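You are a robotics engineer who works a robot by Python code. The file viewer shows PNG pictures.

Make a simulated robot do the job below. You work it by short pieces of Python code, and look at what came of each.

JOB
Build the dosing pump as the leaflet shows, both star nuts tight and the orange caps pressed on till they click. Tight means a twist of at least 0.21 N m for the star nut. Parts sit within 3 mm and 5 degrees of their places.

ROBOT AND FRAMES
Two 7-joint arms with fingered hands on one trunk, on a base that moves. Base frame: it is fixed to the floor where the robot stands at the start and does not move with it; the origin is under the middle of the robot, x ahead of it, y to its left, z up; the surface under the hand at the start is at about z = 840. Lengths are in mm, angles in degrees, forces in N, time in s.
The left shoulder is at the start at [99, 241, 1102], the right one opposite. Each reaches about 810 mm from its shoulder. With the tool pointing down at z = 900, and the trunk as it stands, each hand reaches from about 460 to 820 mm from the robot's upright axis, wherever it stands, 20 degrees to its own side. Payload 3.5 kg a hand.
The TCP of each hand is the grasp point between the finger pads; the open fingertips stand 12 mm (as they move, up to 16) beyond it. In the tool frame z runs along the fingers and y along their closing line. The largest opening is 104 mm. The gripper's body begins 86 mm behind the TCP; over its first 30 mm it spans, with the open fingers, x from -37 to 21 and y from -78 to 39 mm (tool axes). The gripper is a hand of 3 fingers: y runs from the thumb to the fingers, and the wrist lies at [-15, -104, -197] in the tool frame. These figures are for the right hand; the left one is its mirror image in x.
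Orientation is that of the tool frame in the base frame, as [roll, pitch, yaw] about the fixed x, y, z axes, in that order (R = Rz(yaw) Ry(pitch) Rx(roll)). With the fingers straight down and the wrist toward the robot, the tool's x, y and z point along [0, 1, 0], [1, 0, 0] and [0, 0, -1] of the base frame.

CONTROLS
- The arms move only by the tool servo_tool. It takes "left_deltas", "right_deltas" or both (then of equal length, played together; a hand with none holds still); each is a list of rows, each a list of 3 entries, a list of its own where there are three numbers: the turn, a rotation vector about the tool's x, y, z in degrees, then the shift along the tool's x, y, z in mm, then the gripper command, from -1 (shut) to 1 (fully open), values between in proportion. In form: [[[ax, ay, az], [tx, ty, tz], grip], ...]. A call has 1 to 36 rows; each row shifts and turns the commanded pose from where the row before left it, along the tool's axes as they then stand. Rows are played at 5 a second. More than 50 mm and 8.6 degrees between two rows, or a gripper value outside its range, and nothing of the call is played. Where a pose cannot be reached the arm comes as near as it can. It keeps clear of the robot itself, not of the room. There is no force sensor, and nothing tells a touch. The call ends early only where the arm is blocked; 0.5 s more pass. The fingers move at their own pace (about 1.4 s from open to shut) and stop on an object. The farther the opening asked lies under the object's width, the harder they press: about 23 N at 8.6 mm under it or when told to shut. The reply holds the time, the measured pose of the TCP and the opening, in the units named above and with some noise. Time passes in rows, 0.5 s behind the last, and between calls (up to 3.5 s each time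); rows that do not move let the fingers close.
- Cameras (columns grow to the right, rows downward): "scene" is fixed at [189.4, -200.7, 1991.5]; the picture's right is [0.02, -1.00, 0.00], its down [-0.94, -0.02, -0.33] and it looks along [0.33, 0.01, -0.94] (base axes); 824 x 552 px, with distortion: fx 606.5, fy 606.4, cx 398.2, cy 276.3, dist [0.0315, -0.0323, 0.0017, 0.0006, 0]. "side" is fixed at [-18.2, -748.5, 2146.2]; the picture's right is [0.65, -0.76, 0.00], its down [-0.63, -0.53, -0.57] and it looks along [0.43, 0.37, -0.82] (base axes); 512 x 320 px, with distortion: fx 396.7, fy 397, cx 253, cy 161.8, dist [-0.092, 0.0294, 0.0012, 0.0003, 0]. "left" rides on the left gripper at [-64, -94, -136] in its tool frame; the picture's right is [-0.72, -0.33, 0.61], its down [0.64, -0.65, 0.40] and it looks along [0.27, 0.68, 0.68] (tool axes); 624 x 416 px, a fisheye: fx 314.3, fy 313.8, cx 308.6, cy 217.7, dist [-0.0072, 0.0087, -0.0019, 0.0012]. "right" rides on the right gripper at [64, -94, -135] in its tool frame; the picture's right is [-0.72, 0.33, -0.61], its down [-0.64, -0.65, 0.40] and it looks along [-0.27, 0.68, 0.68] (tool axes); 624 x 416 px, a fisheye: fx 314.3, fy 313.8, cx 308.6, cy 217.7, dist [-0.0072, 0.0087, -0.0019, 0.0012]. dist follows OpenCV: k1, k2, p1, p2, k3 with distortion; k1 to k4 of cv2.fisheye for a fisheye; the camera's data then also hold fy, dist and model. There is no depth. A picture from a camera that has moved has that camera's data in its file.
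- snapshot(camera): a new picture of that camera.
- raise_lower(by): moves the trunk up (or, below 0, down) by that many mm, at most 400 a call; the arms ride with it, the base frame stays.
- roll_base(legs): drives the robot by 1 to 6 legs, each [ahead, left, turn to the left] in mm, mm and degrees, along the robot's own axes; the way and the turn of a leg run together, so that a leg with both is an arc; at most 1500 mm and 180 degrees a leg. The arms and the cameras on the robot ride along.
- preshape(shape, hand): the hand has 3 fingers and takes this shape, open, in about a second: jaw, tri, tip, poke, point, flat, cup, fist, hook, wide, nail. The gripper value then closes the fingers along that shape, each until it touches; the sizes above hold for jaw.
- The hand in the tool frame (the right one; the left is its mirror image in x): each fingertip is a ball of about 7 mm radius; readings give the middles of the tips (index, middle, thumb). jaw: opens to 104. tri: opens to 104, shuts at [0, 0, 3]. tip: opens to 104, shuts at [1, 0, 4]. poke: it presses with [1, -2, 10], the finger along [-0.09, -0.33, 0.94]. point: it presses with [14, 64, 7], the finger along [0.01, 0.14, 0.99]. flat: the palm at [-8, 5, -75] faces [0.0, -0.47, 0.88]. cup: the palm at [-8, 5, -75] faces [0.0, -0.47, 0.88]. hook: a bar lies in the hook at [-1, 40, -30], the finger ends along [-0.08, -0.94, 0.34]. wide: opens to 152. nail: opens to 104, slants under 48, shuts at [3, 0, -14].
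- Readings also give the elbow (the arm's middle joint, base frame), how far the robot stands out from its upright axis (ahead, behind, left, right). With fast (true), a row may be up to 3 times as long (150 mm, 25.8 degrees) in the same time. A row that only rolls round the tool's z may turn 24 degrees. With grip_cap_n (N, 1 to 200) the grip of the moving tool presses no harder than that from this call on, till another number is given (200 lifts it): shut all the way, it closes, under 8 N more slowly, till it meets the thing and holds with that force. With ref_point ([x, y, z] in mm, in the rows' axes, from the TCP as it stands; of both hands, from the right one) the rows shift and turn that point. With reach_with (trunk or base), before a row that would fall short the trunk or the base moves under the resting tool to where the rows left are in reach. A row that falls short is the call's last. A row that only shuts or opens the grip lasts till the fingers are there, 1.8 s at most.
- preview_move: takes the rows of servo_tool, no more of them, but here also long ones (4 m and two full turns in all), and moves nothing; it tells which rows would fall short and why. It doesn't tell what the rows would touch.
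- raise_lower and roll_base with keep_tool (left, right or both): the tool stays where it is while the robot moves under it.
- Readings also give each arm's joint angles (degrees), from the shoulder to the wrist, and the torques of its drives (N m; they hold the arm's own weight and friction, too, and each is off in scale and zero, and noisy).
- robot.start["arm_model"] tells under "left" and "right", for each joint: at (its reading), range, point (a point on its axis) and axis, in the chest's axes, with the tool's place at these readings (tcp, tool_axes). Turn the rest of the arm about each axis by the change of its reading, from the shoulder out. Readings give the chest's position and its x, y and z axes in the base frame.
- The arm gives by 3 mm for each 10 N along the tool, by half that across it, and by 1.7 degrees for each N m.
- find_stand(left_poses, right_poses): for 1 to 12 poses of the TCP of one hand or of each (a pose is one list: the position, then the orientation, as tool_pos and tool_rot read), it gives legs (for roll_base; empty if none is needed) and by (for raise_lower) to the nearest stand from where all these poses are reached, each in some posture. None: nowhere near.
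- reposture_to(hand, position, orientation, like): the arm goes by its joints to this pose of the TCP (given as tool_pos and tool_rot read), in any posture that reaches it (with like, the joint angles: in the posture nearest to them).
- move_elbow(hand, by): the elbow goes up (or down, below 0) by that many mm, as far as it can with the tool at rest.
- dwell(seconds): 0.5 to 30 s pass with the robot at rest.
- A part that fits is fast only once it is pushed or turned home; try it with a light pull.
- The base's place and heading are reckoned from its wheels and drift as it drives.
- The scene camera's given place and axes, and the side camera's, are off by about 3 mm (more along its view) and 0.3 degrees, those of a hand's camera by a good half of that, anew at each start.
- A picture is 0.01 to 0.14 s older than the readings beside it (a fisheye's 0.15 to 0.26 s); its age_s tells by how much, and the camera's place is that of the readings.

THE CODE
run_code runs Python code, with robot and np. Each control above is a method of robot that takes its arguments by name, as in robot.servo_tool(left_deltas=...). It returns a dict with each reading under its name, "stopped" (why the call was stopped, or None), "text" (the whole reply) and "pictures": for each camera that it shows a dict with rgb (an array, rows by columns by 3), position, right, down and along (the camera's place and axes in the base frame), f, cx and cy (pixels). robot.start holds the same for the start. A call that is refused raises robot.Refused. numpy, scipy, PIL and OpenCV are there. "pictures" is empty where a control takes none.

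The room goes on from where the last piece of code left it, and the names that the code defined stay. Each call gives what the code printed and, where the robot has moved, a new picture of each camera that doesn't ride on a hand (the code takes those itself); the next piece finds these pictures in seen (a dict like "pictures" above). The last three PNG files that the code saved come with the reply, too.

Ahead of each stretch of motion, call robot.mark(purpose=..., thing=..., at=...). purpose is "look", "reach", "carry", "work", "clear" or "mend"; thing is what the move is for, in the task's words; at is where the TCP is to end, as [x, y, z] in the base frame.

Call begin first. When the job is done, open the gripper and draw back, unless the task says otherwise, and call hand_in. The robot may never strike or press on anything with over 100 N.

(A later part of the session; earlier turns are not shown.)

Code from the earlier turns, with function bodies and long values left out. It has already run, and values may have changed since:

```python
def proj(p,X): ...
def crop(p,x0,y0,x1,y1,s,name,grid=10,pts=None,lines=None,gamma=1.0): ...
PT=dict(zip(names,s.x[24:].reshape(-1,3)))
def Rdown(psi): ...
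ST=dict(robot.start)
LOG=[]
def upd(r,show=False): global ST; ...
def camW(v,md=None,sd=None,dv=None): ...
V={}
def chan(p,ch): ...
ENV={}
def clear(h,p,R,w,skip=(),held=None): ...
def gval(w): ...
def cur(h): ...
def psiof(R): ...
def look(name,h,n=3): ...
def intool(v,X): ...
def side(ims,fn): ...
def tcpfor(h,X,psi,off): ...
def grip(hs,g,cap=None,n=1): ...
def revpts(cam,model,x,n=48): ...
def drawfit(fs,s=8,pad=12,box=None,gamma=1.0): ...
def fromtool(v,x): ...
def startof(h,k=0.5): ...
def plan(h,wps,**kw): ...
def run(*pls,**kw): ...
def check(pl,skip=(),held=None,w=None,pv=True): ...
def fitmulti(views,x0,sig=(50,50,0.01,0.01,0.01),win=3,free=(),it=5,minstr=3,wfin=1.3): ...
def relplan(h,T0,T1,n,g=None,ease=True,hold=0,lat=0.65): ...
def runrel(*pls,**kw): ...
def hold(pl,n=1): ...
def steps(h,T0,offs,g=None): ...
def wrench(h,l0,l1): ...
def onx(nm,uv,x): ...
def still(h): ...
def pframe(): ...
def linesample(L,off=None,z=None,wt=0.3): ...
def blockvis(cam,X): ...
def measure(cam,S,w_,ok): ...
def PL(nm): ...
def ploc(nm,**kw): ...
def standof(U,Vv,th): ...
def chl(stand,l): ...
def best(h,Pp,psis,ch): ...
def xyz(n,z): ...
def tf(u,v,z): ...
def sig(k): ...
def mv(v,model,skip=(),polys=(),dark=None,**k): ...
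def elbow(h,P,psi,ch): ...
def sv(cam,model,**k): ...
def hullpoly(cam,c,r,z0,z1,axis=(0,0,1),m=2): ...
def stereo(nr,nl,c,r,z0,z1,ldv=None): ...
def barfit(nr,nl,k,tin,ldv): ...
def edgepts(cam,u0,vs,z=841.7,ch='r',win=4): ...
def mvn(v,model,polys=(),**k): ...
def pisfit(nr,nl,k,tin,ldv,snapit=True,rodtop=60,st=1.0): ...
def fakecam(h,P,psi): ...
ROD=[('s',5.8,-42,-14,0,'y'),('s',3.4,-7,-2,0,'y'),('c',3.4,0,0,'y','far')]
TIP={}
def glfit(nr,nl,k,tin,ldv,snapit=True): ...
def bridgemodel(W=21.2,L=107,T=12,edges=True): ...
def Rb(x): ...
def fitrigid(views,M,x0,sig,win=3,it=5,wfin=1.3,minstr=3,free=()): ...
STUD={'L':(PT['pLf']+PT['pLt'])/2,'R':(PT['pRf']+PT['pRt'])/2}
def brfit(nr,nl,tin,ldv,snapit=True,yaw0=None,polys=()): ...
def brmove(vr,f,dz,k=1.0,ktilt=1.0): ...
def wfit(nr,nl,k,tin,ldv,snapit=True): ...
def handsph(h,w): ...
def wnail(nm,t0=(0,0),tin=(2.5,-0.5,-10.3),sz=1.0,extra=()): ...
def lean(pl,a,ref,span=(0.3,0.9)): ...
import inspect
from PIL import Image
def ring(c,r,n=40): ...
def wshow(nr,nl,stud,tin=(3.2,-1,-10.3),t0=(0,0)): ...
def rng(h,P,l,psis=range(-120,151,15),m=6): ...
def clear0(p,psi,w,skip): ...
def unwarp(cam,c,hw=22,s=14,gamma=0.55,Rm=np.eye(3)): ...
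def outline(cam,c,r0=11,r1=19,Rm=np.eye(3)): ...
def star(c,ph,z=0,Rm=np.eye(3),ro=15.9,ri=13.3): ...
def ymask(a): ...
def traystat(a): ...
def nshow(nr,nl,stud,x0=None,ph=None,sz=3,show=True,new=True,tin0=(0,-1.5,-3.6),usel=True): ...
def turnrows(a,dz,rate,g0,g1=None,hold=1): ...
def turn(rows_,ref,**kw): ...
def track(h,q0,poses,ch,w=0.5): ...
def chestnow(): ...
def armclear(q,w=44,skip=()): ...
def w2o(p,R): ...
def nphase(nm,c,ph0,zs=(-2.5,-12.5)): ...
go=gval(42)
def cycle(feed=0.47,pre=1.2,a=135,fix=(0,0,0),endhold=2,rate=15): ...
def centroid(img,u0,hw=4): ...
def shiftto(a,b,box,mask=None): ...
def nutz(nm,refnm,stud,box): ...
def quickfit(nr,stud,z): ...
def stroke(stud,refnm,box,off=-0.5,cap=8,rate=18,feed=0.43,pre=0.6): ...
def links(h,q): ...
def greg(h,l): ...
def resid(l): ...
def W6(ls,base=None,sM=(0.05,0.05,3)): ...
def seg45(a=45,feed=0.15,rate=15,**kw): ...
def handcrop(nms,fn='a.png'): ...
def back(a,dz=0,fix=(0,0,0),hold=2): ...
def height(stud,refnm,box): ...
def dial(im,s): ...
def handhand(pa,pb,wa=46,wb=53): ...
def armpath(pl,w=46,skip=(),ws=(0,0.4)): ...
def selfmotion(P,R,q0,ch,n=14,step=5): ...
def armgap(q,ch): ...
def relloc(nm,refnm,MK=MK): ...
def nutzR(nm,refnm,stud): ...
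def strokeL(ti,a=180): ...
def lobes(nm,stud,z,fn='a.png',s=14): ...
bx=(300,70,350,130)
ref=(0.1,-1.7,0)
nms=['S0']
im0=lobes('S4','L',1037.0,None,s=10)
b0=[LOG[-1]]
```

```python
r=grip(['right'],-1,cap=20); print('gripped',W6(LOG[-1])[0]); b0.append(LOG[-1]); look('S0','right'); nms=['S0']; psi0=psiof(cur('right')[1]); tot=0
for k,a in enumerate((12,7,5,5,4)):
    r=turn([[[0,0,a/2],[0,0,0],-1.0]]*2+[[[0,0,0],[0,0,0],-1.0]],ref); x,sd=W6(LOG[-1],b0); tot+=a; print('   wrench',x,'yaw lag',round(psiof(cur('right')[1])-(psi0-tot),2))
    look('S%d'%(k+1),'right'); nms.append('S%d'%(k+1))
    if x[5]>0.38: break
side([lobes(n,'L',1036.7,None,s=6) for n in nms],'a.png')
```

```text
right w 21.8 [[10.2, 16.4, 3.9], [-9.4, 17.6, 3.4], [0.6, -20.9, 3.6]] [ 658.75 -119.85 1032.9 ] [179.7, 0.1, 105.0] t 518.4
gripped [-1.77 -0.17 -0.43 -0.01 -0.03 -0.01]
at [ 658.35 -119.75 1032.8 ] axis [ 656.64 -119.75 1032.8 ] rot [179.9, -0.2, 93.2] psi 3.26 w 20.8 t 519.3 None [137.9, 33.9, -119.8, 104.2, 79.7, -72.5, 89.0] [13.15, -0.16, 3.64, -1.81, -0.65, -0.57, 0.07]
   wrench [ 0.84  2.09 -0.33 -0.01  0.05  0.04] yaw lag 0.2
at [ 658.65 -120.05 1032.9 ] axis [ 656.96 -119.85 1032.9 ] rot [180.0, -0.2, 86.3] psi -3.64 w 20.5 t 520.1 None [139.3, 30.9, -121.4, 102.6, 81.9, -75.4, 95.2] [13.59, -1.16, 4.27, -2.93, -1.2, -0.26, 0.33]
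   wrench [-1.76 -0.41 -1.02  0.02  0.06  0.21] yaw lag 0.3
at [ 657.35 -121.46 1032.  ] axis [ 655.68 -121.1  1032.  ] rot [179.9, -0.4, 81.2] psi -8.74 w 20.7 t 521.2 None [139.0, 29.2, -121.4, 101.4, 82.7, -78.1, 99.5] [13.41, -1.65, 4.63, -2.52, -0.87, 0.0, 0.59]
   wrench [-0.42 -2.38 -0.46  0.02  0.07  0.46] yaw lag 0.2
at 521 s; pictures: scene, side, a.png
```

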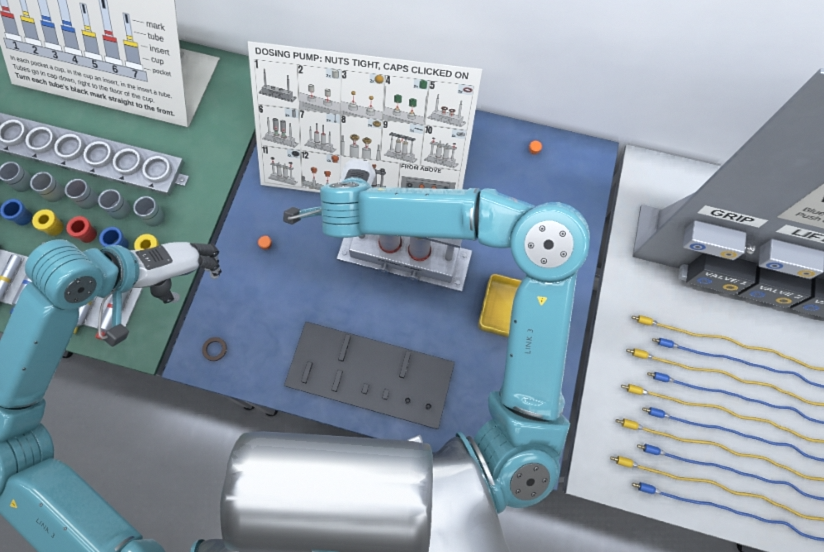

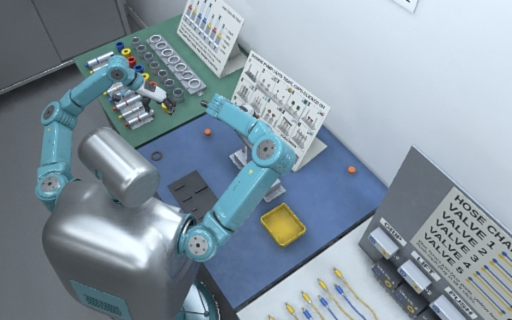

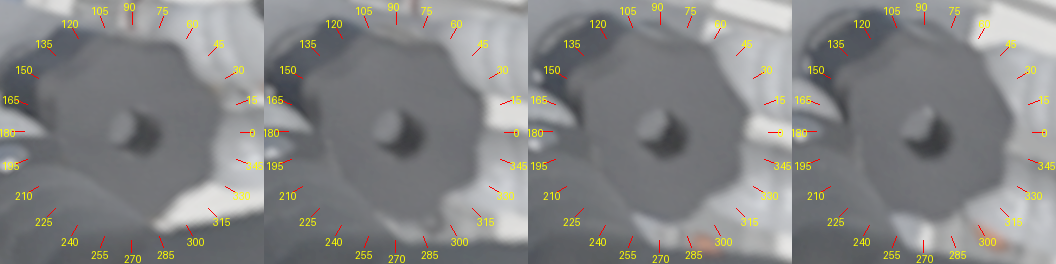

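```python
held_=[LOG[-1]]
upd(robot.dwell(seconds=0.5)); held_.append(LOG[-1]); print(W6(LOG[-1],b0)[0],W6(LOG[-1])[0],ST['right_tool_rot'])
print('held',W6(held_,b0),W6(held_))
```

```text
[-0.71 -2.66  0.01  0.01  0.06  0.36] [-1.62 -2.63  0.02  0.01  0.05  0.43] [179.8, -0.3, 81.2]
held (array([-0.48, -2.55, -0.18,  0.02,  0.09,  0.42]), array([0.42, 0.34, 0.53, 0.05, 0.05, 0.06])) (array([-1.34, -2.56, -0.14,  0.02,  0.1 ,  0.49]), array([0.31, 0.29, 0.38, 0.05, 0.04, 0.05]))
at 522 s; pictures: scene, side
```

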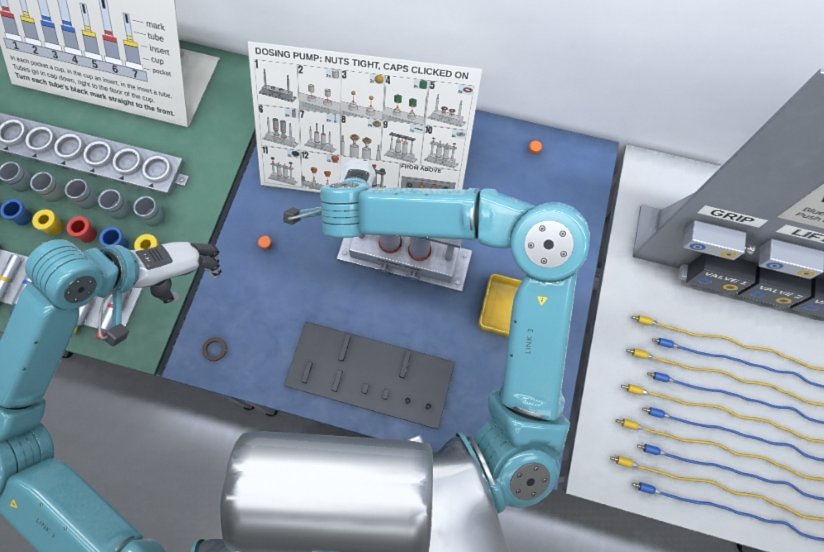

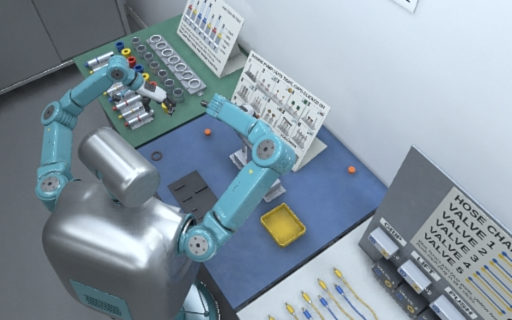

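```python
robot.mark(purpose='clear',thing='left star nut',at=[float(STUD['L'][0]),float(STUD['L'][1]),1065.0])
r=grip(['right'],gval(44)); print('diff',W6(held_,[LOG[-1]]))
ENV['nutLon']=('c',np.array(STUD['L'][:2]),16,1014,1037)
look('R166','right'); look('L166','left',n=6); ploc('R166'); ploc('L166'); print(nutz('L166','L156','L',bx))
ims=[]
for nm,key,hw in (('R119','capL',16),('R128','capL',12),('R131','capL',14),('R152','capL',22),('L166','capL',16)):
    c=camW(V[nm]); u=proj(c,np.r_[PT[key][:2],852][None])[0]; print(nm,u)
    C=np.r_[PT[key][:2],862.5]
    L=[proj(c,ring(C,13)),proj(c,ring(C-[0,0,8],13)),proj(c,ring(C-[0,0,20.8],8))]
    if 5<u[0]<619 and 3<u[1]<412:
        b=(int(u[0]-hw),int(u[1]-hw),int(u[0]+hw),int(u[1]+hw)); s=150/hw
        im=Image.new('RGB',(300,600)); im.paste(crop(c,*b,s,None,gamma=0.8),(0,0)); im.paste(crop(c,*b,s,None,lines=L,gamma=0.8),(0,300)); ims.append(im)
side(ims,'a.png')
print(ROD,TIP)
Image.fromarray(camW(V['R166'])['rgb']).resize((1248,832),Image.BICUBIC).save('b.png')
```

```text
right w 43.6 [[9.8, 27.7, 4.1], [-8.6, 29.2, 3.8], [-0.6, -29.4, 3.1]] [ 658.75 -120.55 1032.4 ] [179.8, -0.3, 80.9] t 523.1
diff (array([-1.83, -2.6 , -0.5 ,  0.  ,  0.02,  0.5 ]), array([0.5 , 0.38, 0.65, 0.05, 0.05, 0.07]))
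R166 dv [ 0.43 -0.09  0.19 -0.01 -0.01 -0.02] sd [0.22 0.21 0.68] rms 0.15 [24, 13, 2, 0, 60, 0, 40, 6, 31, 27, 0]
L166 dv [-0.6  -0.39  1.15  0.03 -0.02 -0.09] sd [0.52 0.44 0.59] rms 0.15 [24, 24, 24, 22, 77, 96, 66, 16, 56, 27, 9]
(np.float64(1036.4095741857864), array(0.01), array([ 0.02, -0.14], dtype=float32))
R119 [381.02  76.04]
R128 [336.24  12.54]
R131 [204.25  89.95]
R152 [320.31 216.52]
L166 [329.84 276.82]
[('s', 5.8, -42, -14, 0, 'y'), ('s', 3.4, -7, -2, 0, 'y'), ('c', 3.4, 0, 0, 'y', 'far')] {'barL': array([ 642.83, -177.77, 1042.42]), 'barR': array([ 627.88, -235.35, 1042.83])}
at 523 s; pictures: scene, side, a.png, b.png
```

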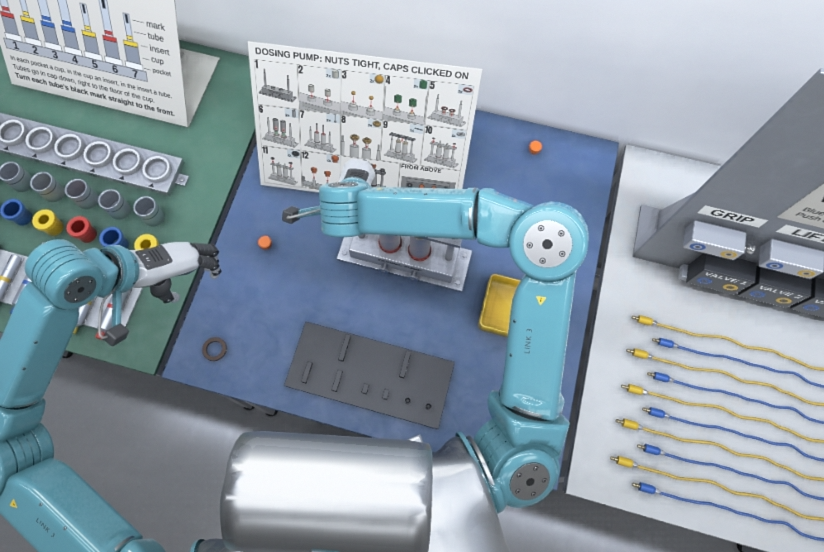

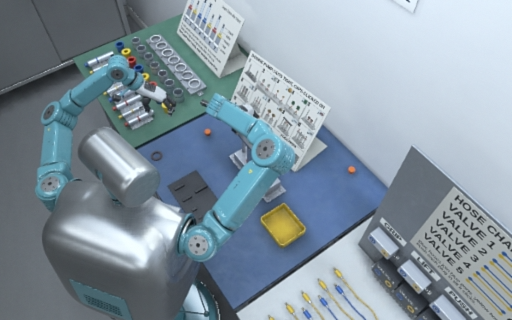

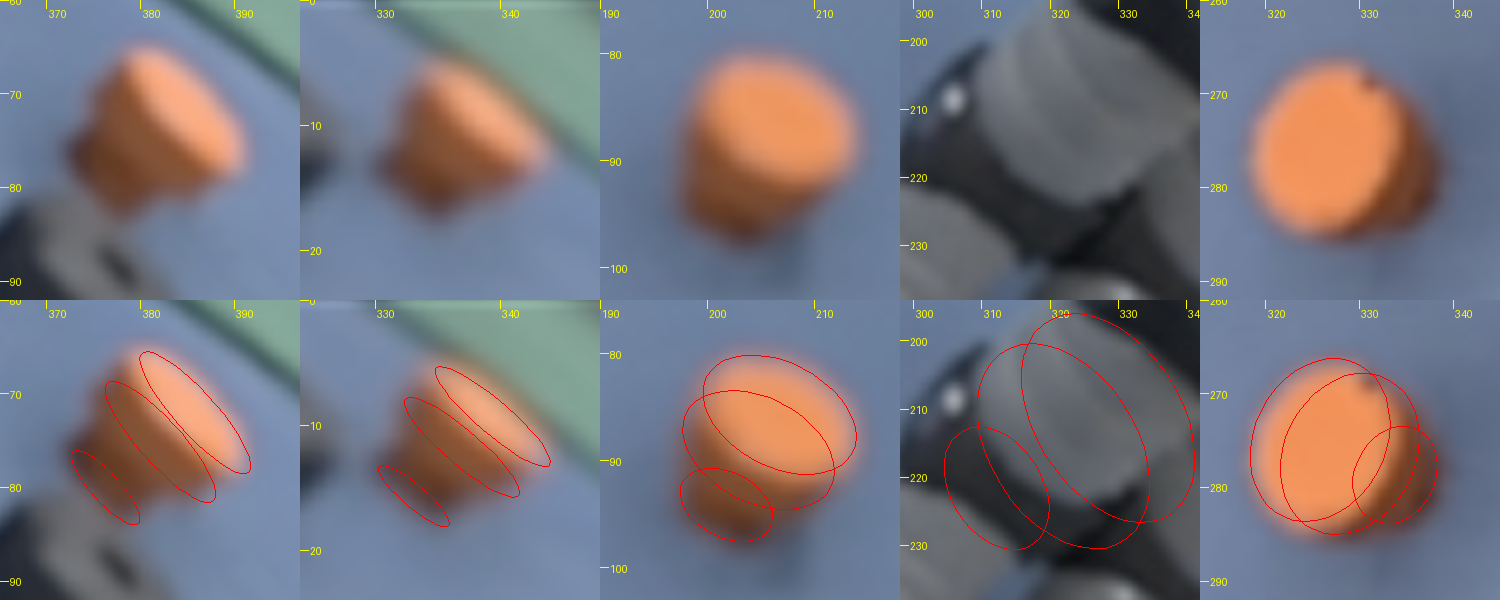

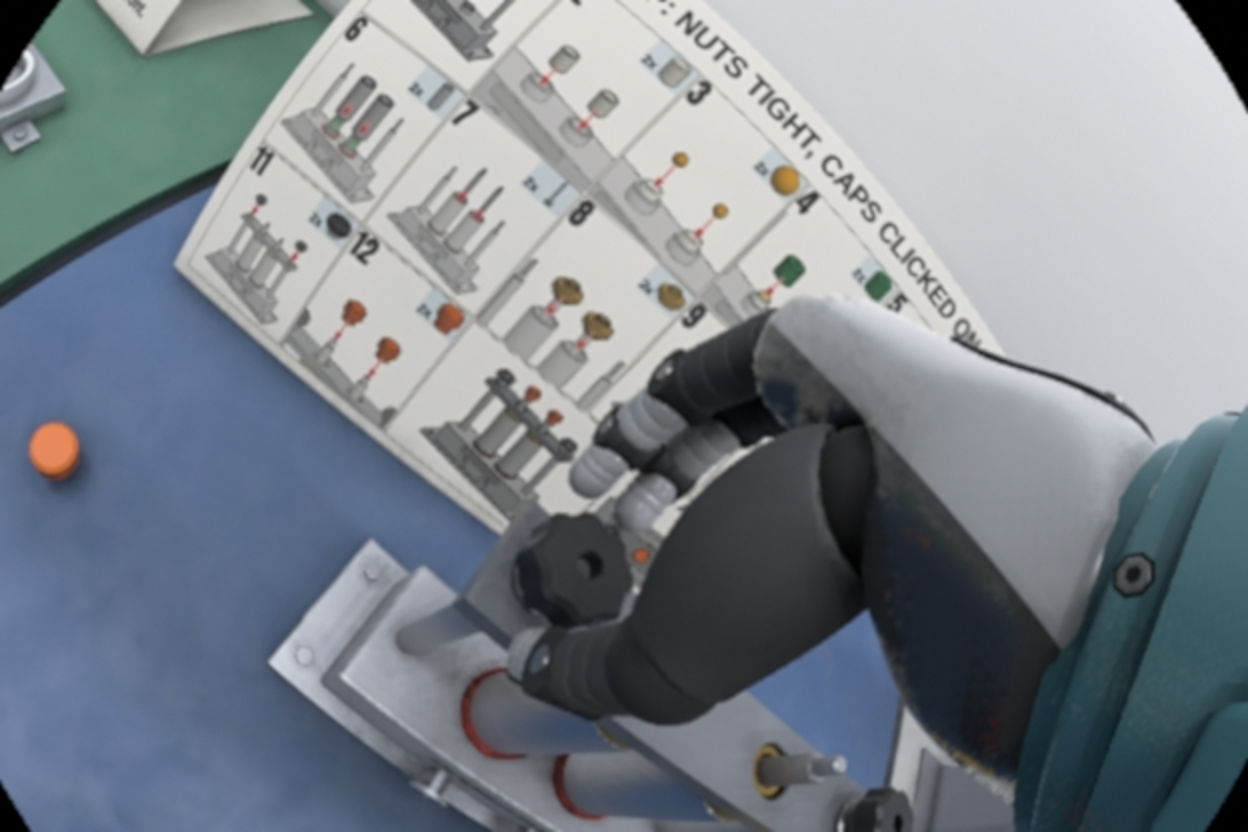

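```python
TM=[('s',5.8,-24,-13,0,'y'),('s',3.4,-7,-2,0,'y'),('c',3.4,0,0,'y','far')]
ims=[]
for key in ('barL','barR'):
    nms=['R131','R136','R137','R113','L137','L166']+(['R156','R164'] if key=='barL' else ['R166'])
    f=fitmulti([mvn(V[n],TM,minstr=2) for n in nms],np.r_[TIP[key],0,0],sig=(3,3,3,2,2),win=3,it=6)
    print(key,f['x'],f['sd'],f['rms'],f['n'])
    TIP[key]=f['x'][:3].copy()
    row=[drawfit(p_,s=6,pad=8,gamma=0.8) for p_ in f['per']]
    side(row,'a.png' if key=='barL' else 'b.png')
```

```text
barL [ 643.81 -178.1  1042.19    0.13    0.08] [0.08 0.05 0.07 0.24 0.33] 0.29 [13, 10, 14, 12, 11, 22, 14, 10, 19, 13, 10, 18, 12, 10, 24, 14, 12, 14, 8, 10, 22, 9, 10, 21]
barR [ 629.28 -235.12 1041.38   -0.8     1.22] [0.1  0.07 0.1  0.34 0.4 ] 0.3 [11, 9, 24, 10, 9, 19, 11, 10, 20, 10, 9, 20, 10, 8, 23, 14, 12, 24, 12, 10, 12]
at 523 s; pictures: a.png, b.png
```

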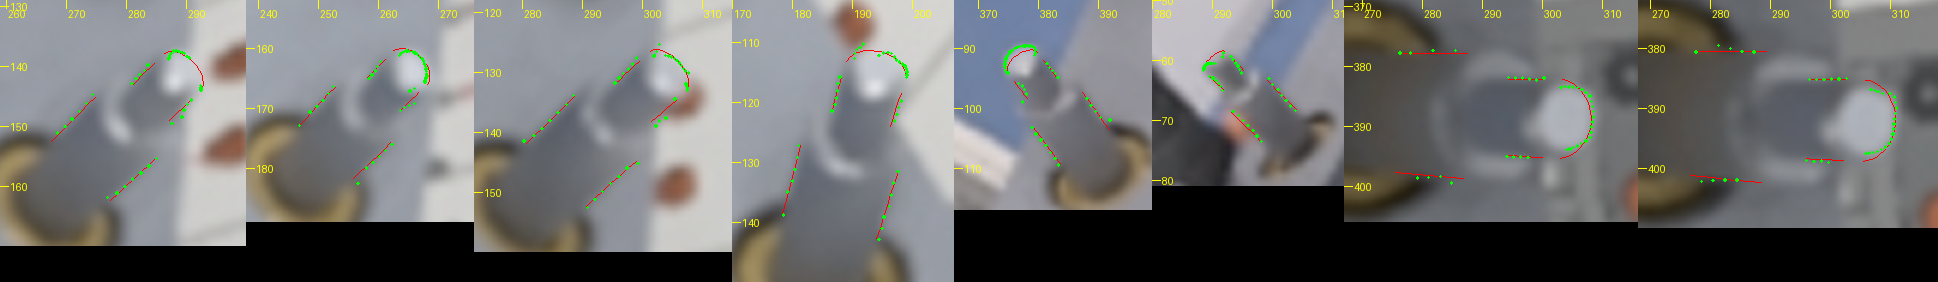

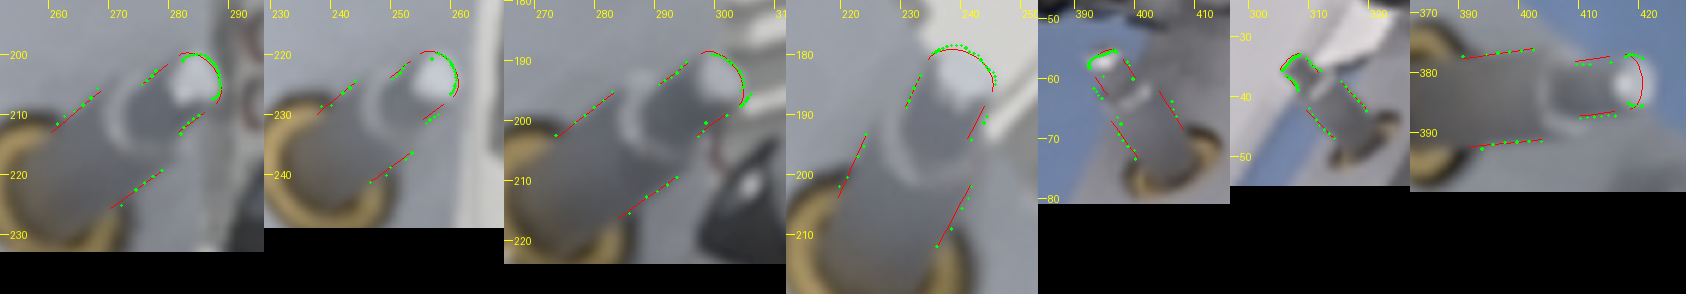

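```python
TIP['barR'][2]=1042.2
p,R=startof('right'); stay=dict(h='left',poses=[cur('left')])
for psi in (45,55,65,75):
    xy=tcpfor('right',PT['capL'],psi,(0,-1.5))
    pl=plan('right',[(p[0],p[1],1058,-8),(p[0]+2,p[1]+30,1072,5),(665,20,1030,psi-8),(xy[0]+3,xy[1]-3,940,psi),(xy[0],xy[1],882,psi)],slow=(15,10))
    print(psi); check(pl,w=44,skip=('nutLon','pLst','bridge','pLs')); print('  hands',min(handhand(pl,stay)))
    g=[armgap(q,chestnow()) for q in selfmotion(np.r_[xy,861],Rdown(psi),[97,25,-95,98,54,-62,59],chestnow(),n=6)]; print('  ',[x[1] for x in g[::2]])
    print('  ',clear('right',np.r_[xy,861],Rdown(psi),40,skip=('capL',))[:3])
```

```text
45
right 17 rows; clearance [(14.6, 'capL', 17.0, 20), (28.5, 'table', 17.0, 0), (40.5, 'glL', 0.0, 10), (45.8, 'bossL', 0.0, 10)] every row is in reach
  hands 17
   [(47, 'bridge'), (41, 'nutRon'), (41, 'nutLon'), (41, 'nutRon'), (48, 'nutLon'), (55, 'nutLon'), (63, 'nutLon')]
   [(7.5, 'table', 0), (62.8, 'bridge', 36), (65.9, 'nutLon', 36)]
55
right 18 rows; clearance [(14.6, 'capL', 18.0, 20), (28.5, 'table', 18.0, 0), (40.5, 'glL', 0.0, 10), (45.8, 'bossL', 0.0, 10)] every row is in reach
  hands 37
   [(34, 'bridge'), (29, 'nutLon'), (28, 'nutLon'), (31, 'nutLon'), (36, 'nutLon'), (43, 'nutLon'), (48, 'nutLon')]
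   [(7.5, 'table', 0), (49.1, 'bridge', 36), (50.5, 'nutLon', 36)]
65
right 19 rows; clearance [(14.6, 'capL', 19.0, 20), (28.5, 'table', 19.0, 0), (40.5, 'glL', 0.0, 10), (45.8, 'bossL', 0.0, 10)] every row is in reach
  hands 57
   [(20, 'nutLon'), (17, 'nutLon'), (16, 'nutLon'), (19, 'nutLon'), (24, 'nutLon'), (31, 'nutLon'), (34, 'nutLon')]
   [(7.5, 'table', 0), (38.2, 'nutLon', 36), (38.9, 'bridge', 36)]
75
right 20 rows; clearance [(14.7, 'capL', 20.0, 20), (28.5, 'table', 20.0, 0), (40.5, 'glL', 0.0, 10), (45.8, 'bossL', 0.0, 10)] every row is in reach
  hands 76
   [(8, 'nutLon'), (5, 'nutLon'), (6, 'nutLon'), (9, 'nutLon'), (14, 'nutLon'), (20, 'nutLon'), (23, 'nutLon')]
   [(7.5, 'table', 0), (30.3, 'nutLon', 36), (34.0, 'bridge', 36)]
at 523 s; pictures: scene, side
```

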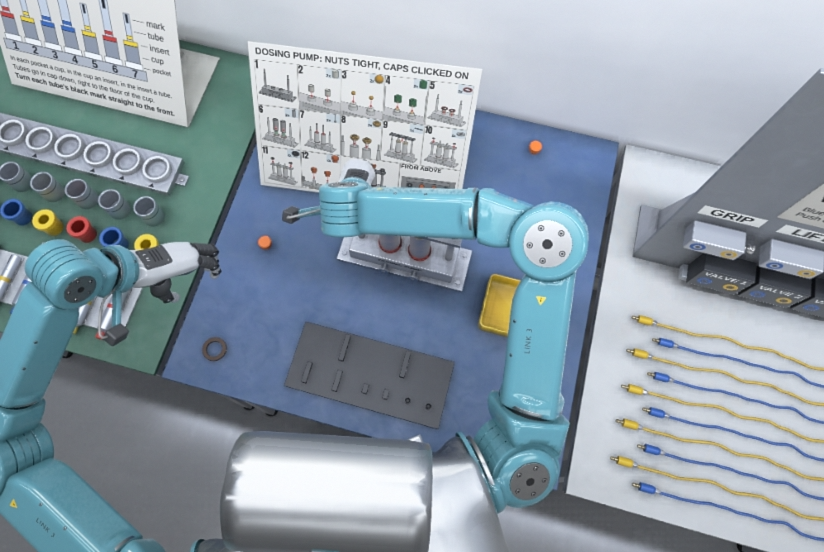

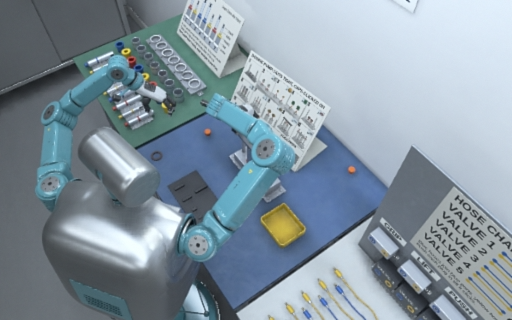

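```python
psi=52; xy=tcpfor('right',PT['capL'],psi,(0,-1.5))
pl=plan('right',[(p[0],p[1],1058,-8),(p[0]+3,p[1]+28,1072,8),(672,10,1030,psi-2),(xy[0]+8,xy[1]-12,945,psi),(xy[0],xy[1],881,psi)],slow=(15,10),g=gval(40),gspan=(0.4,0.8))
pl=hold(pl,2)
c1,ok=check(pl,w=44,skip=('nutLon','pLst','bridge','pLs'))
c2,_=check(dict(pl,start=pl['poses'][1],poses=pl['poses'][2:],gs=pl['gs'][2:]),w=44,pv=False)
hh=min(handhand(pl,stay)); print(hh); armpath(pl)
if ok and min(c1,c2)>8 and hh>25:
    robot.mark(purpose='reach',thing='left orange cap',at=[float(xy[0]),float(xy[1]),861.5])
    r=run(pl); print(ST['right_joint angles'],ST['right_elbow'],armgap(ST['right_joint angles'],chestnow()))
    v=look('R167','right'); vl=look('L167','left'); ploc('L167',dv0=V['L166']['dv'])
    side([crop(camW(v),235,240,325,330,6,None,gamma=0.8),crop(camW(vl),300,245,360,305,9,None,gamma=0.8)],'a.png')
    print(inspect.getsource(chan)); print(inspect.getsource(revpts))
```

```text
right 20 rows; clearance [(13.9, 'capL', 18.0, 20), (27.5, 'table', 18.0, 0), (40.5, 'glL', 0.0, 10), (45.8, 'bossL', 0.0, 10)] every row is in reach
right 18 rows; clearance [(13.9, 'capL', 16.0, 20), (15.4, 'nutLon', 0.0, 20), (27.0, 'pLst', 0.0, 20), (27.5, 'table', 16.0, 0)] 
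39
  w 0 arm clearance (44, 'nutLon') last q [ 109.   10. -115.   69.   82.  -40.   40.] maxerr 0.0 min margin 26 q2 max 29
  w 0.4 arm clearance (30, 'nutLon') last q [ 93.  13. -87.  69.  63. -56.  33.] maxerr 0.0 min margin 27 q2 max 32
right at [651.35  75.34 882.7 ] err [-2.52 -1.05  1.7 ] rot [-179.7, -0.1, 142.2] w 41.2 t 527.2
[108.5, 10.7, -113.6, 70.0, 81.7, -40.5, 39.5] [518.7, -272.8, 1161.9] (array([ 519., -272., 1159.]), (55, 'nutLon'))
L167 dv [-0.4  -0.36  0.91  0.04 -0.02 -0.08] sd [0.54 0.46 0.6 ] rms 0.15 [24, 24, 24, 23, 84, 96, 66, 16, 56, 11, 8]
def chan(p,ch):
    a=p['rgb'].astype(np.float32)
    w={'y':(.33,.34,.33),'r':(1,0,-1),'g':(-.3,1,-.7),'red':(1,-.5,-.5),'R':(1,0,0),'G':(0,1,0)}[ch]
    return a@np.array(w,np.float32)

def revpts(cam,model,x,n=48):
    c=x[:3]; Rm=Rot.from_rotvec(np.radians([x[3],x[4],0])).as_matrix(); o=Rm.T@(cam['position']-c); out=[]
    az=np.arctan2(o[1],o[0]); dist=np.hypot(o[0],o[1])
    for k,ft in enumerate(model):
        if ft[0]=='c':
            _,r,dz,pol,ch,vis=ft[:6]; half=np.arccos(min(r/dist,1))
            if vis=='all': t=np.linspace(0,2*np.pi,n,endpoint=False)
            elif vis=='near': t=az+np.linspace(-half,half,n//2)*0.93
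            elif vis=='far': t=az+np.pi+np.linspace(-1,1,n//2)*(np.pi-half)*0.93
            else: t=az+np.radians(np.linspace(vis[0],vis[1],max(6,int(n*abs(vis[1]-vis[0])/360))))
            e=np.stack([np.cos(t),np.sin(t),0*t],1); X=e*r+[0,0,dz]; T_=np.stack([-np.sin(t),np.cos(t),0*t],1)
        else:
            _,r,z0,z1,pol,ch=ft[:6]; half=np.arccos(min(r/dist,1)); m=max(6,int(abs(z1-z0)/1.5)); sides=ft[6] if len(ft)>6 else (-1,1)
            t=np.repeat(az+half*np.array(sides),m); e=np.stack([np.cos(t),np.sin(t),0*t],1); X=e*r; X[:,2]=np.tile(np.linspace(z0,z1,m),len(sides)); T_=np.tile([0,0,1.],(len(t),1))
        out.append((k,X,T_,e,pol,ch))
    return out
at 527 s; pictures: scene, side, a.png
```

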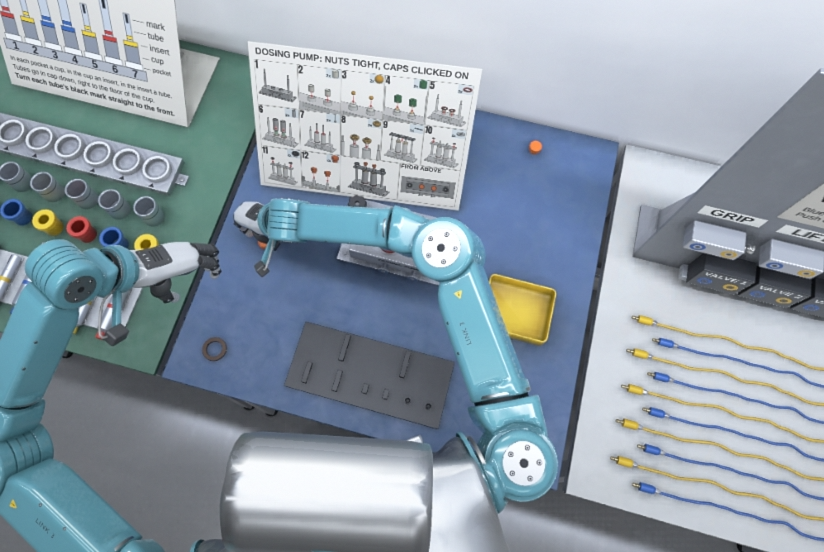

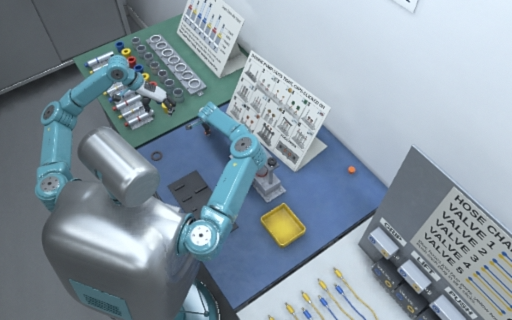

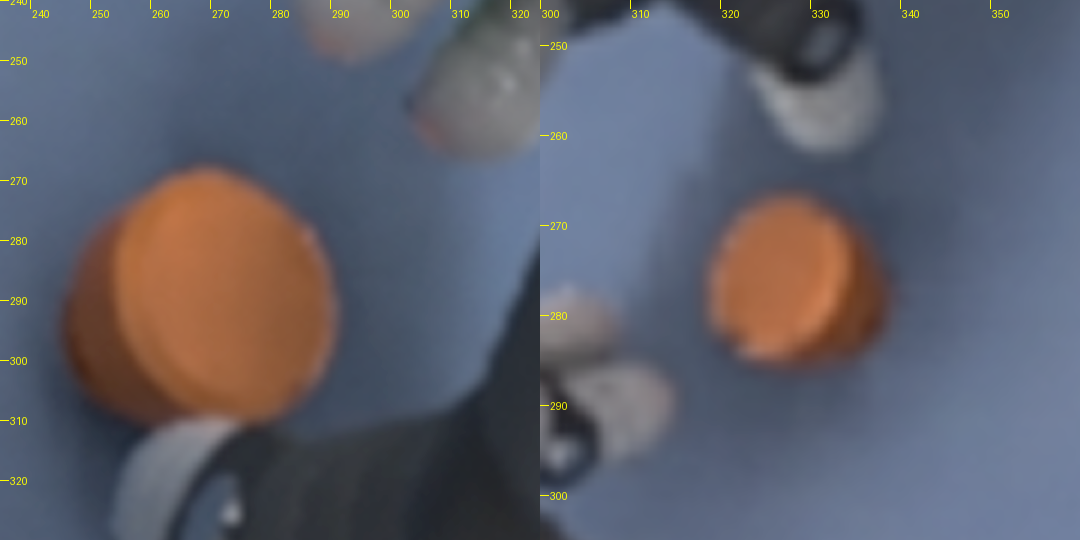

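```python
CM=[('c',12.7,-2.0,1,'R',(-75,75)),('c',12.7,-2.0,1,'r',(85,135)),('c',12.7,-2.0,1,'r',(-135,-85)),('c',12.7,-2.0,1,'r',(140,220)),('c',12.7,-9,1,'r',(-70,70))]
vr,vl=V['R167'],V['L167']
TH=[[(250,340),(253,316),(262,308),(276,308),(290,312),(330,300),(330,340)]]
f=fitmulti([mvn(vr,CM,polys=TH),mvn(vl,CM)],np.r_[PT['capL'][:2],862.5,0,0],sig=(6,6,3,0.01,0.01),win=4,it=6,free=(((0,1,2),'r'),(3,'r'),(4,'z')))
print(f['x'],f['ex'],f['sd'],f['rms'],f['n'],intool(vr,f['x'][:3]))
side([drawfit(f['per'][0],s=9,pad=10),drawfit(f['per'][1],s=14,pad=8)],'a.png')
```

```text
[653.25  76.09 862.42  -0.    -0.  ] [ 0.37  0.39 -5.62] [0.22 0.07 0.3  0.01 0.01 0.06 0.15 0.3 ] 0.16 [15, 5, 6, 10, 10, 20, 6, 6, 10, 18] [-0.85  1.27 19.9 ]
at 527 s; pictures: a.png
```

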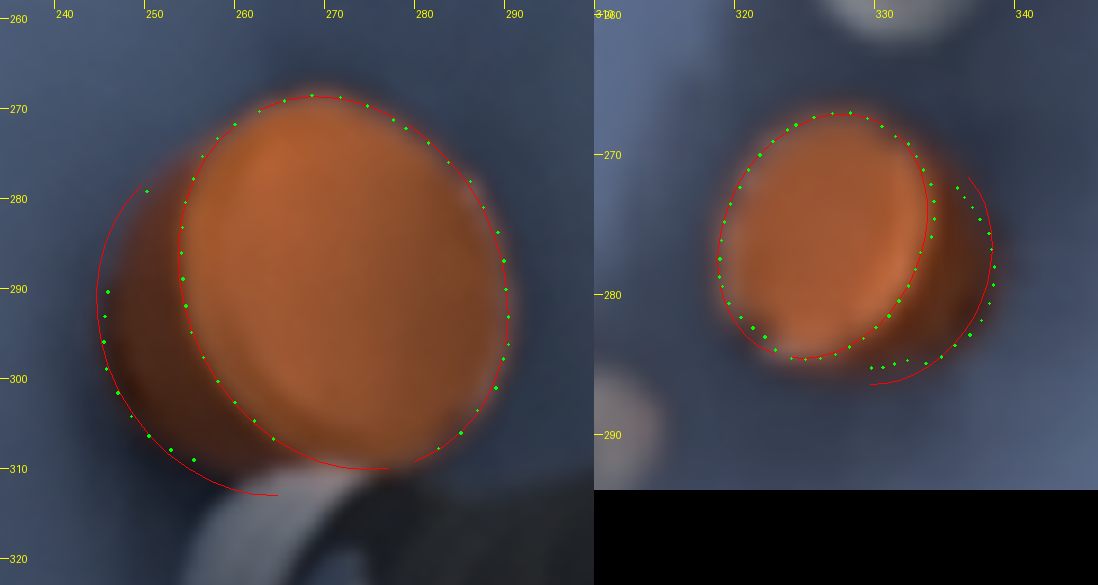

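```python
CM=[('c',13.07,-2.0,1,'R',(-75,75)),('c',13.07,-2.0,1,'r',(85,135)),('c',13.07,-2.0,1,'r',(-135,-85)),('c',13.07,-2.0,1,'r',(140,220)),('c',8.3,-20.5,1,'r',(-40,40))]
f=fitmulti([mvn(vr,CM,polys=TH),mvn(vl,CM)],np.r_[f['x'][:3],0,0],sig=(6,6,3,0.01,0.01),win=3,it=6,free=((4,'r'),))
print(f['x'],f['ex'],f['rms'],f['n']); CM[4]=('c',8.3+float(f['ex'][0]),-20.5,1,'r',(-40,40))
T0=cur('right'); ti=intool(vr,f['x'][:3]); d=T0[1]@(ti-np.array([-0.1,-1.6,-1.8])); print(ti,d)
r=runrel(relplan('right',T0,(T0[0]+d,Rdown(52)),4,hold=2))
vr=look('R168','right'); vl=look('L168','left'); ploc('L168',dv0=V['L166']['dv'])
f=fitmulti([mvn(vr,CM[:4],polys=[[(250,340),(253,312),(262,306),(276,306),(290,308),(330,296),(330,340)]])],np.r_[f['x'][:3],0,0],sig=(6,6,0.01,0.01,0.01),win=4,it=6)
print(f['x'],f['rms'],f['n'],intool(vr,f['x'][:3]))
side([drawfit(f['per'][0],s=7,pad=22),crop(camW(vl),300,250,355,305,10,None,gamma=0.8)],'a.png')
```

```text
[653.21  76.03 862.5   -0.    -0.  ] [1.11] 0.15 [15, 5, 6, 10, 10, 20, 6, 6, 10, 10]
[-0.85  1.21 19.83] [  2.21   1.69 -21.64]
right at [654.85  77.94 860.2 ] moved [  3.5   2.6 -22.5] asked [  2.21   1.69 -21.64] rot [180.0, 0.3, 141.8] w 41.2 t 528.7
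L168 dv [-0.79 -0.87  1.39  0.03 -0.03 -0.1 ] sd [0.53 0.46 0.59] rms 0.15 [24, 24, 24, 22, 61, 95, 65, 16, 56, 11, 8]
[653.04  76.69 862.5    0.     0.  ] 0.15 [19, 6, 6, 10] [ 1.11 -1.99 -2.86]
at 529 s; pictures: scene, side, a.png
```

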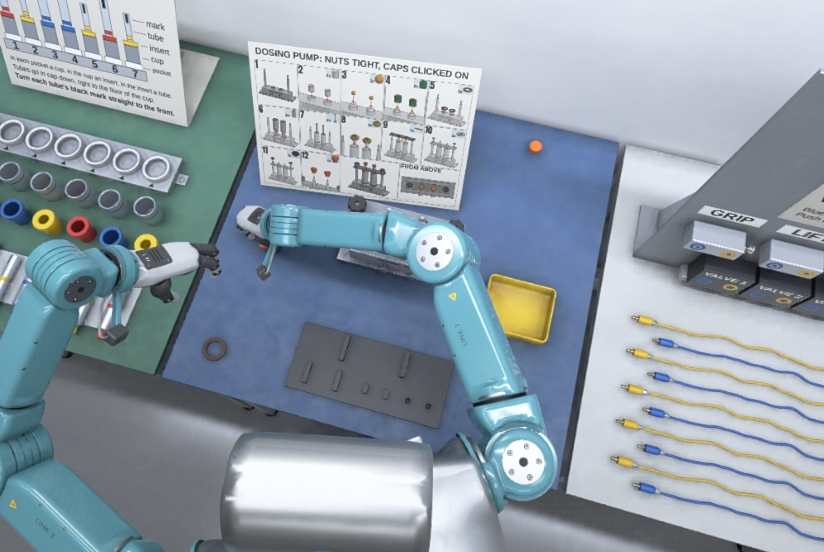

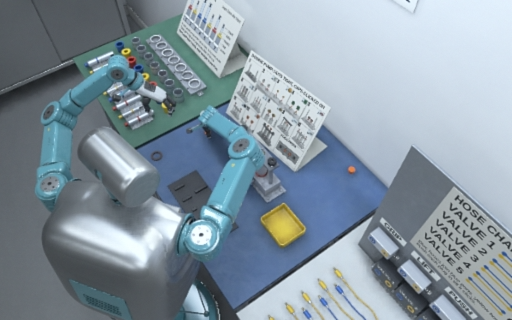

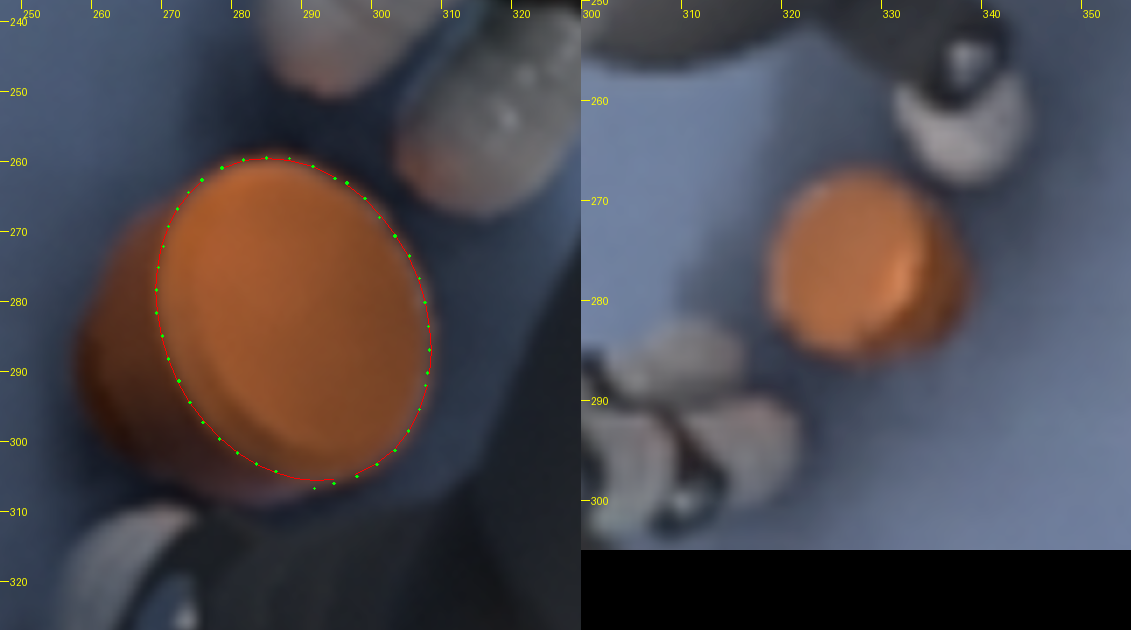

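```python
T0=cur('right'); d=T0[1]@np.array([0.9,-0.3,-0.9])
pl=steps('right',T0,[d,d,d]); pl['gs']=np.array([gval(38),gval(38),-1])
r=runrel(pl,grip_cap_n=12)
robot.mark(purpose='carry',thing='left orange cap',at=[float(TIP['barL'][0]),float(TIP['barL'][1]),1052.0])
T0=cur('right')
r=runrel(steps('right',T0,[(0,0,0),(0,0,5),(1,-1,15),(2,-2,25),(2,-2,30),(2,-2,30)]))
vr=look('R169','right'); vl=look('L169','left'); ploc('L169',dv0=V['L166']['dv']); print(ST['right_fingertips'])
TH2=[[(250,340),(254,308),(262,298),(278,296),(292,300),(330,290),(330,340)]]
f=fitmulti([mvn(vr,CM,polys=TH2),mvn(vl,CM[:4])],np.r_[fromtool(vr,(0,-1.5,-2)),0,0],sig=(6,6,2,15,15),win=4,it=6)
print(f['x'],f['sd'],f['rms'],f['n'],intool(vr,f['x'][:3]))
side([drawfit(f['per'][0],s=7,pad=22),drawfit(f['per'][1],s=10,pad=15)],'a.png')
```

```text
right at [653.35  77.24 859.2 ] moved [-1.5 -0.7 -1. ] asked [-0.9   0.32  0.9 ] rot [180.0, 0.3, 141.8] w 18.5 t 530.4
right at [656.15  75.64 890.8 ] moved [ 2.8 -1.6 31.6] asked [ 2. -2. 30.] rot [180.0, 0.3, 141.8] w 15.8 t 532.1
L169 dv [-0.7  -0.2   1.13  0.03 -0.02 -0.09] sd [0.53 0.44 0.59] rms 0.15 [24, 24, 24, 22, 84, 96, 65, 14, 56, 18, 8]
[[8.8, 13.9, 4.5], [-8.2, 14.1, 3.7], [0.1, -19.2, 2.8]]
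[655.35  75.   894.38  -3.37   0.25] [0.28 0.13 0.37 0.9  0.41] 0.2 [12, 2, 6, 10, 5, 13, 4, 6, 10] [ 0.12 -0.69 -3.3 ]
at 532 s; pictures: scene, side, a.png
```

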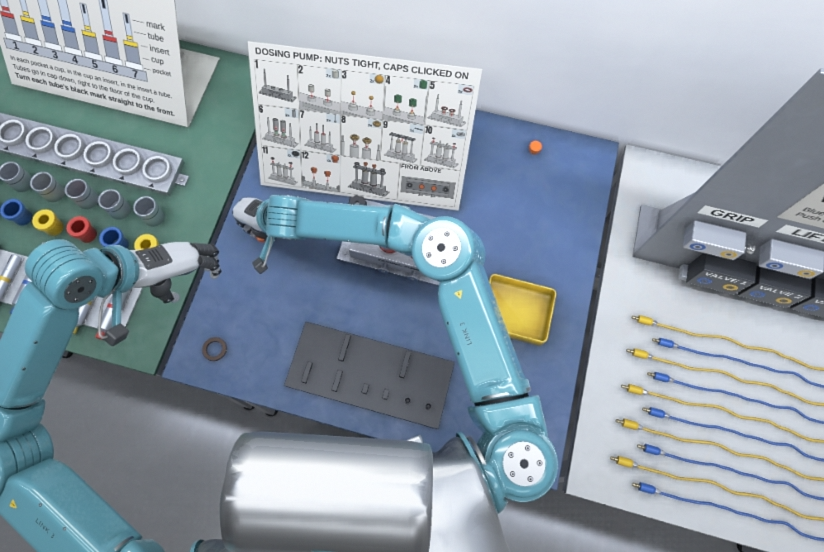

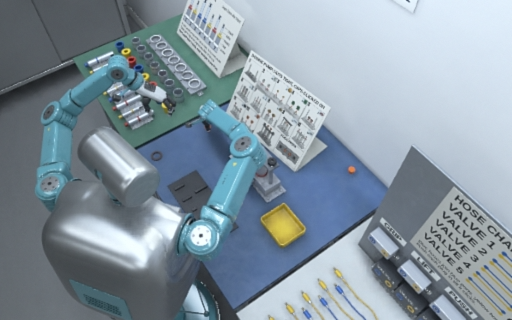

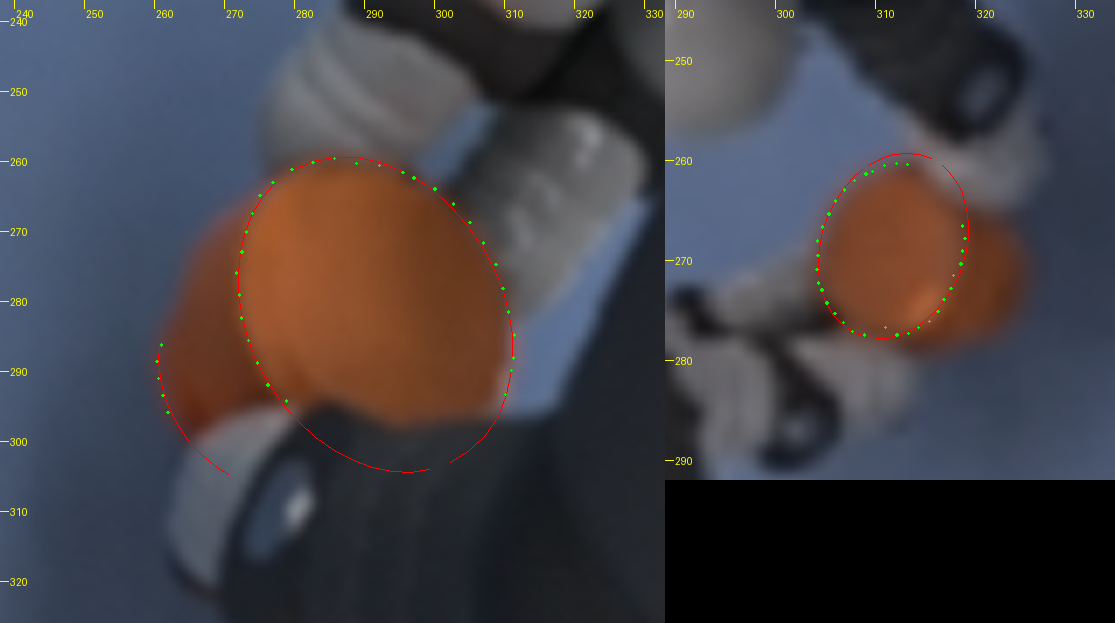

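```python
tin=intool(vr,f['x'][:3]); psi=38
xy=tcpfor('right',TIP['barL'],psi,tin[:2]); p,R=startof('right')
held=np.array([[tin[0],tin[1],3,13.5],[tin[0],tin[1],9,8.5]])
zh=1042.2+4.5+20.8+tin[2]
pl=plan('right',[(p[0]+4,p[1]-10,945,52),(670,5,1045,50),(655,-110,1088,42),(xy[0]+1,xy[1]+6,zh+14,psi),(xy[0],xy[1],zh,psi)],slow=(15,8),vmax=38,acc=11)
pl=hold(pl,2)
c_,ok=check(pl,w=17,held=held,skip=('capL','table','rodL')); armpath(pl); hh=min(handhand(pl,stay)); print(hh)
def cshow(nr,nl,key,tin0,new=True,sz=1.5,st=10):
    if new: look(nr,'right'); look(nl,'left')
    vr,vl=V[nr],V[nl]; c0=fromtool(vr,tin0)
    ploc(nr); ploc(nl,dv0=V['L166']['dv']); c0=fromtool(vr,tin0)
    f=fitmulti([mvn(vr,CM,polys=TH2),mvn(vl,CM[:4]+[('c',CM[4][1],-20.5,1,'r',(-75,75))])],np.r_[c0,0,0],sig=(6,6,sz,st,st),win=3,it=6)
    c=f['x'][:3]; b=c-20.8*f['axis']; S=TIP[key]
    print('top',c,'tilt',f['x'][3:],f['rms'],f['n'],'tool',intool(vr,c),'\n top-tip',c-S,'bottom-tip',b-S,'w',ST['right_width'])
    for nm,per,hw,s in ((nr,f['per'][0],48,6),(nl,f['per'][1],24,12)):
        cam=camW(V[nm]); L=per['lines']+[proj(cam,ring(S,3.4)),proj(cam,ring(S-[0,0,10],5.8)),proj(cam,ring(np.r_[S[:2],1011],5.8))]
        u=proj(cam,(0.55*c+0.45*(S-[0,0,20]))[None])[0]; bx=(int(u[0]-hw),int(u[1]-hw),int(u[0]+hw),int(u[1]+hw))
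        side([crop(cam,*bx,s,None,gamma=0.8),crop(cam,*bx,s,None,lines=L,gamma=0.8)],'a.png' if nm==nr else 'b.png')
    return f
if ok and c_>10 and hh>25:
    r=run(pl); ENV.pop('capL',None); print(ST['right_joint angles'])
    f=cshow('R170','L170','barL',tin)
```

```text
right 17 rows; clearance [(27.6, 'nutLon', 15.0, 0), (35.6, 'bridge', 15.0, 43), (36.9, 'pLst', 10.0, 43), (38.0, 'rodR', 15.0, 20)] every row is in reach
  w 0 arm clearance (54, 'nutLon') last q [ 138.   56. -111.  110.   89.  -63.   41.] maxerr 0.0 min margin 31 q2 max 55
  w 0.4 arm clearance (46, 'nutLon') last q [119.  57. -88. 110.  82. -74.  40.] maxerr 0.0 min margin 33 q2 max 57
37
right at [ 645.51 -179.17 1062.7 ] err [ 1.08 -1.4  -1.5 ] rot [-179.8, -0.2, 127.9] w 16.1 t 535.6
[137.9, 55.6, -112.0, 109.8, 89.1, -62.6, 40.6]
R170 dv [ 0.   -0.66 -0.11 -0.   -0.   -0.03] sd [0.36 0.26 0.91] rms 0.2 [24, 24, 0, 0, 48, 0, 52, 0, 35, 24, 0]
L170 dv [-0.42 -0.64  0.93  0.03 -0.02 -0.09] sd [0.53 0.46 0.6 ] rms 0.15 [24, 24, 24, 21, 77, 96, 65, 16, 56, 27, 9]
top [ 644.92 -180.04 1067.18] tilt [-4.83  0.39] 0.25 [10, 1, 6, 10, 5, 15, 6, 6, 10, 17] tool [ 0.12 -0.72 -3.81] 
 top-tip [ 1.1  -1.95 24.99] bottom-tip [ 0.96 -3.7   4.26] w 16.1
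at 536 s; pictures: scene, side, a.png, b.png
```

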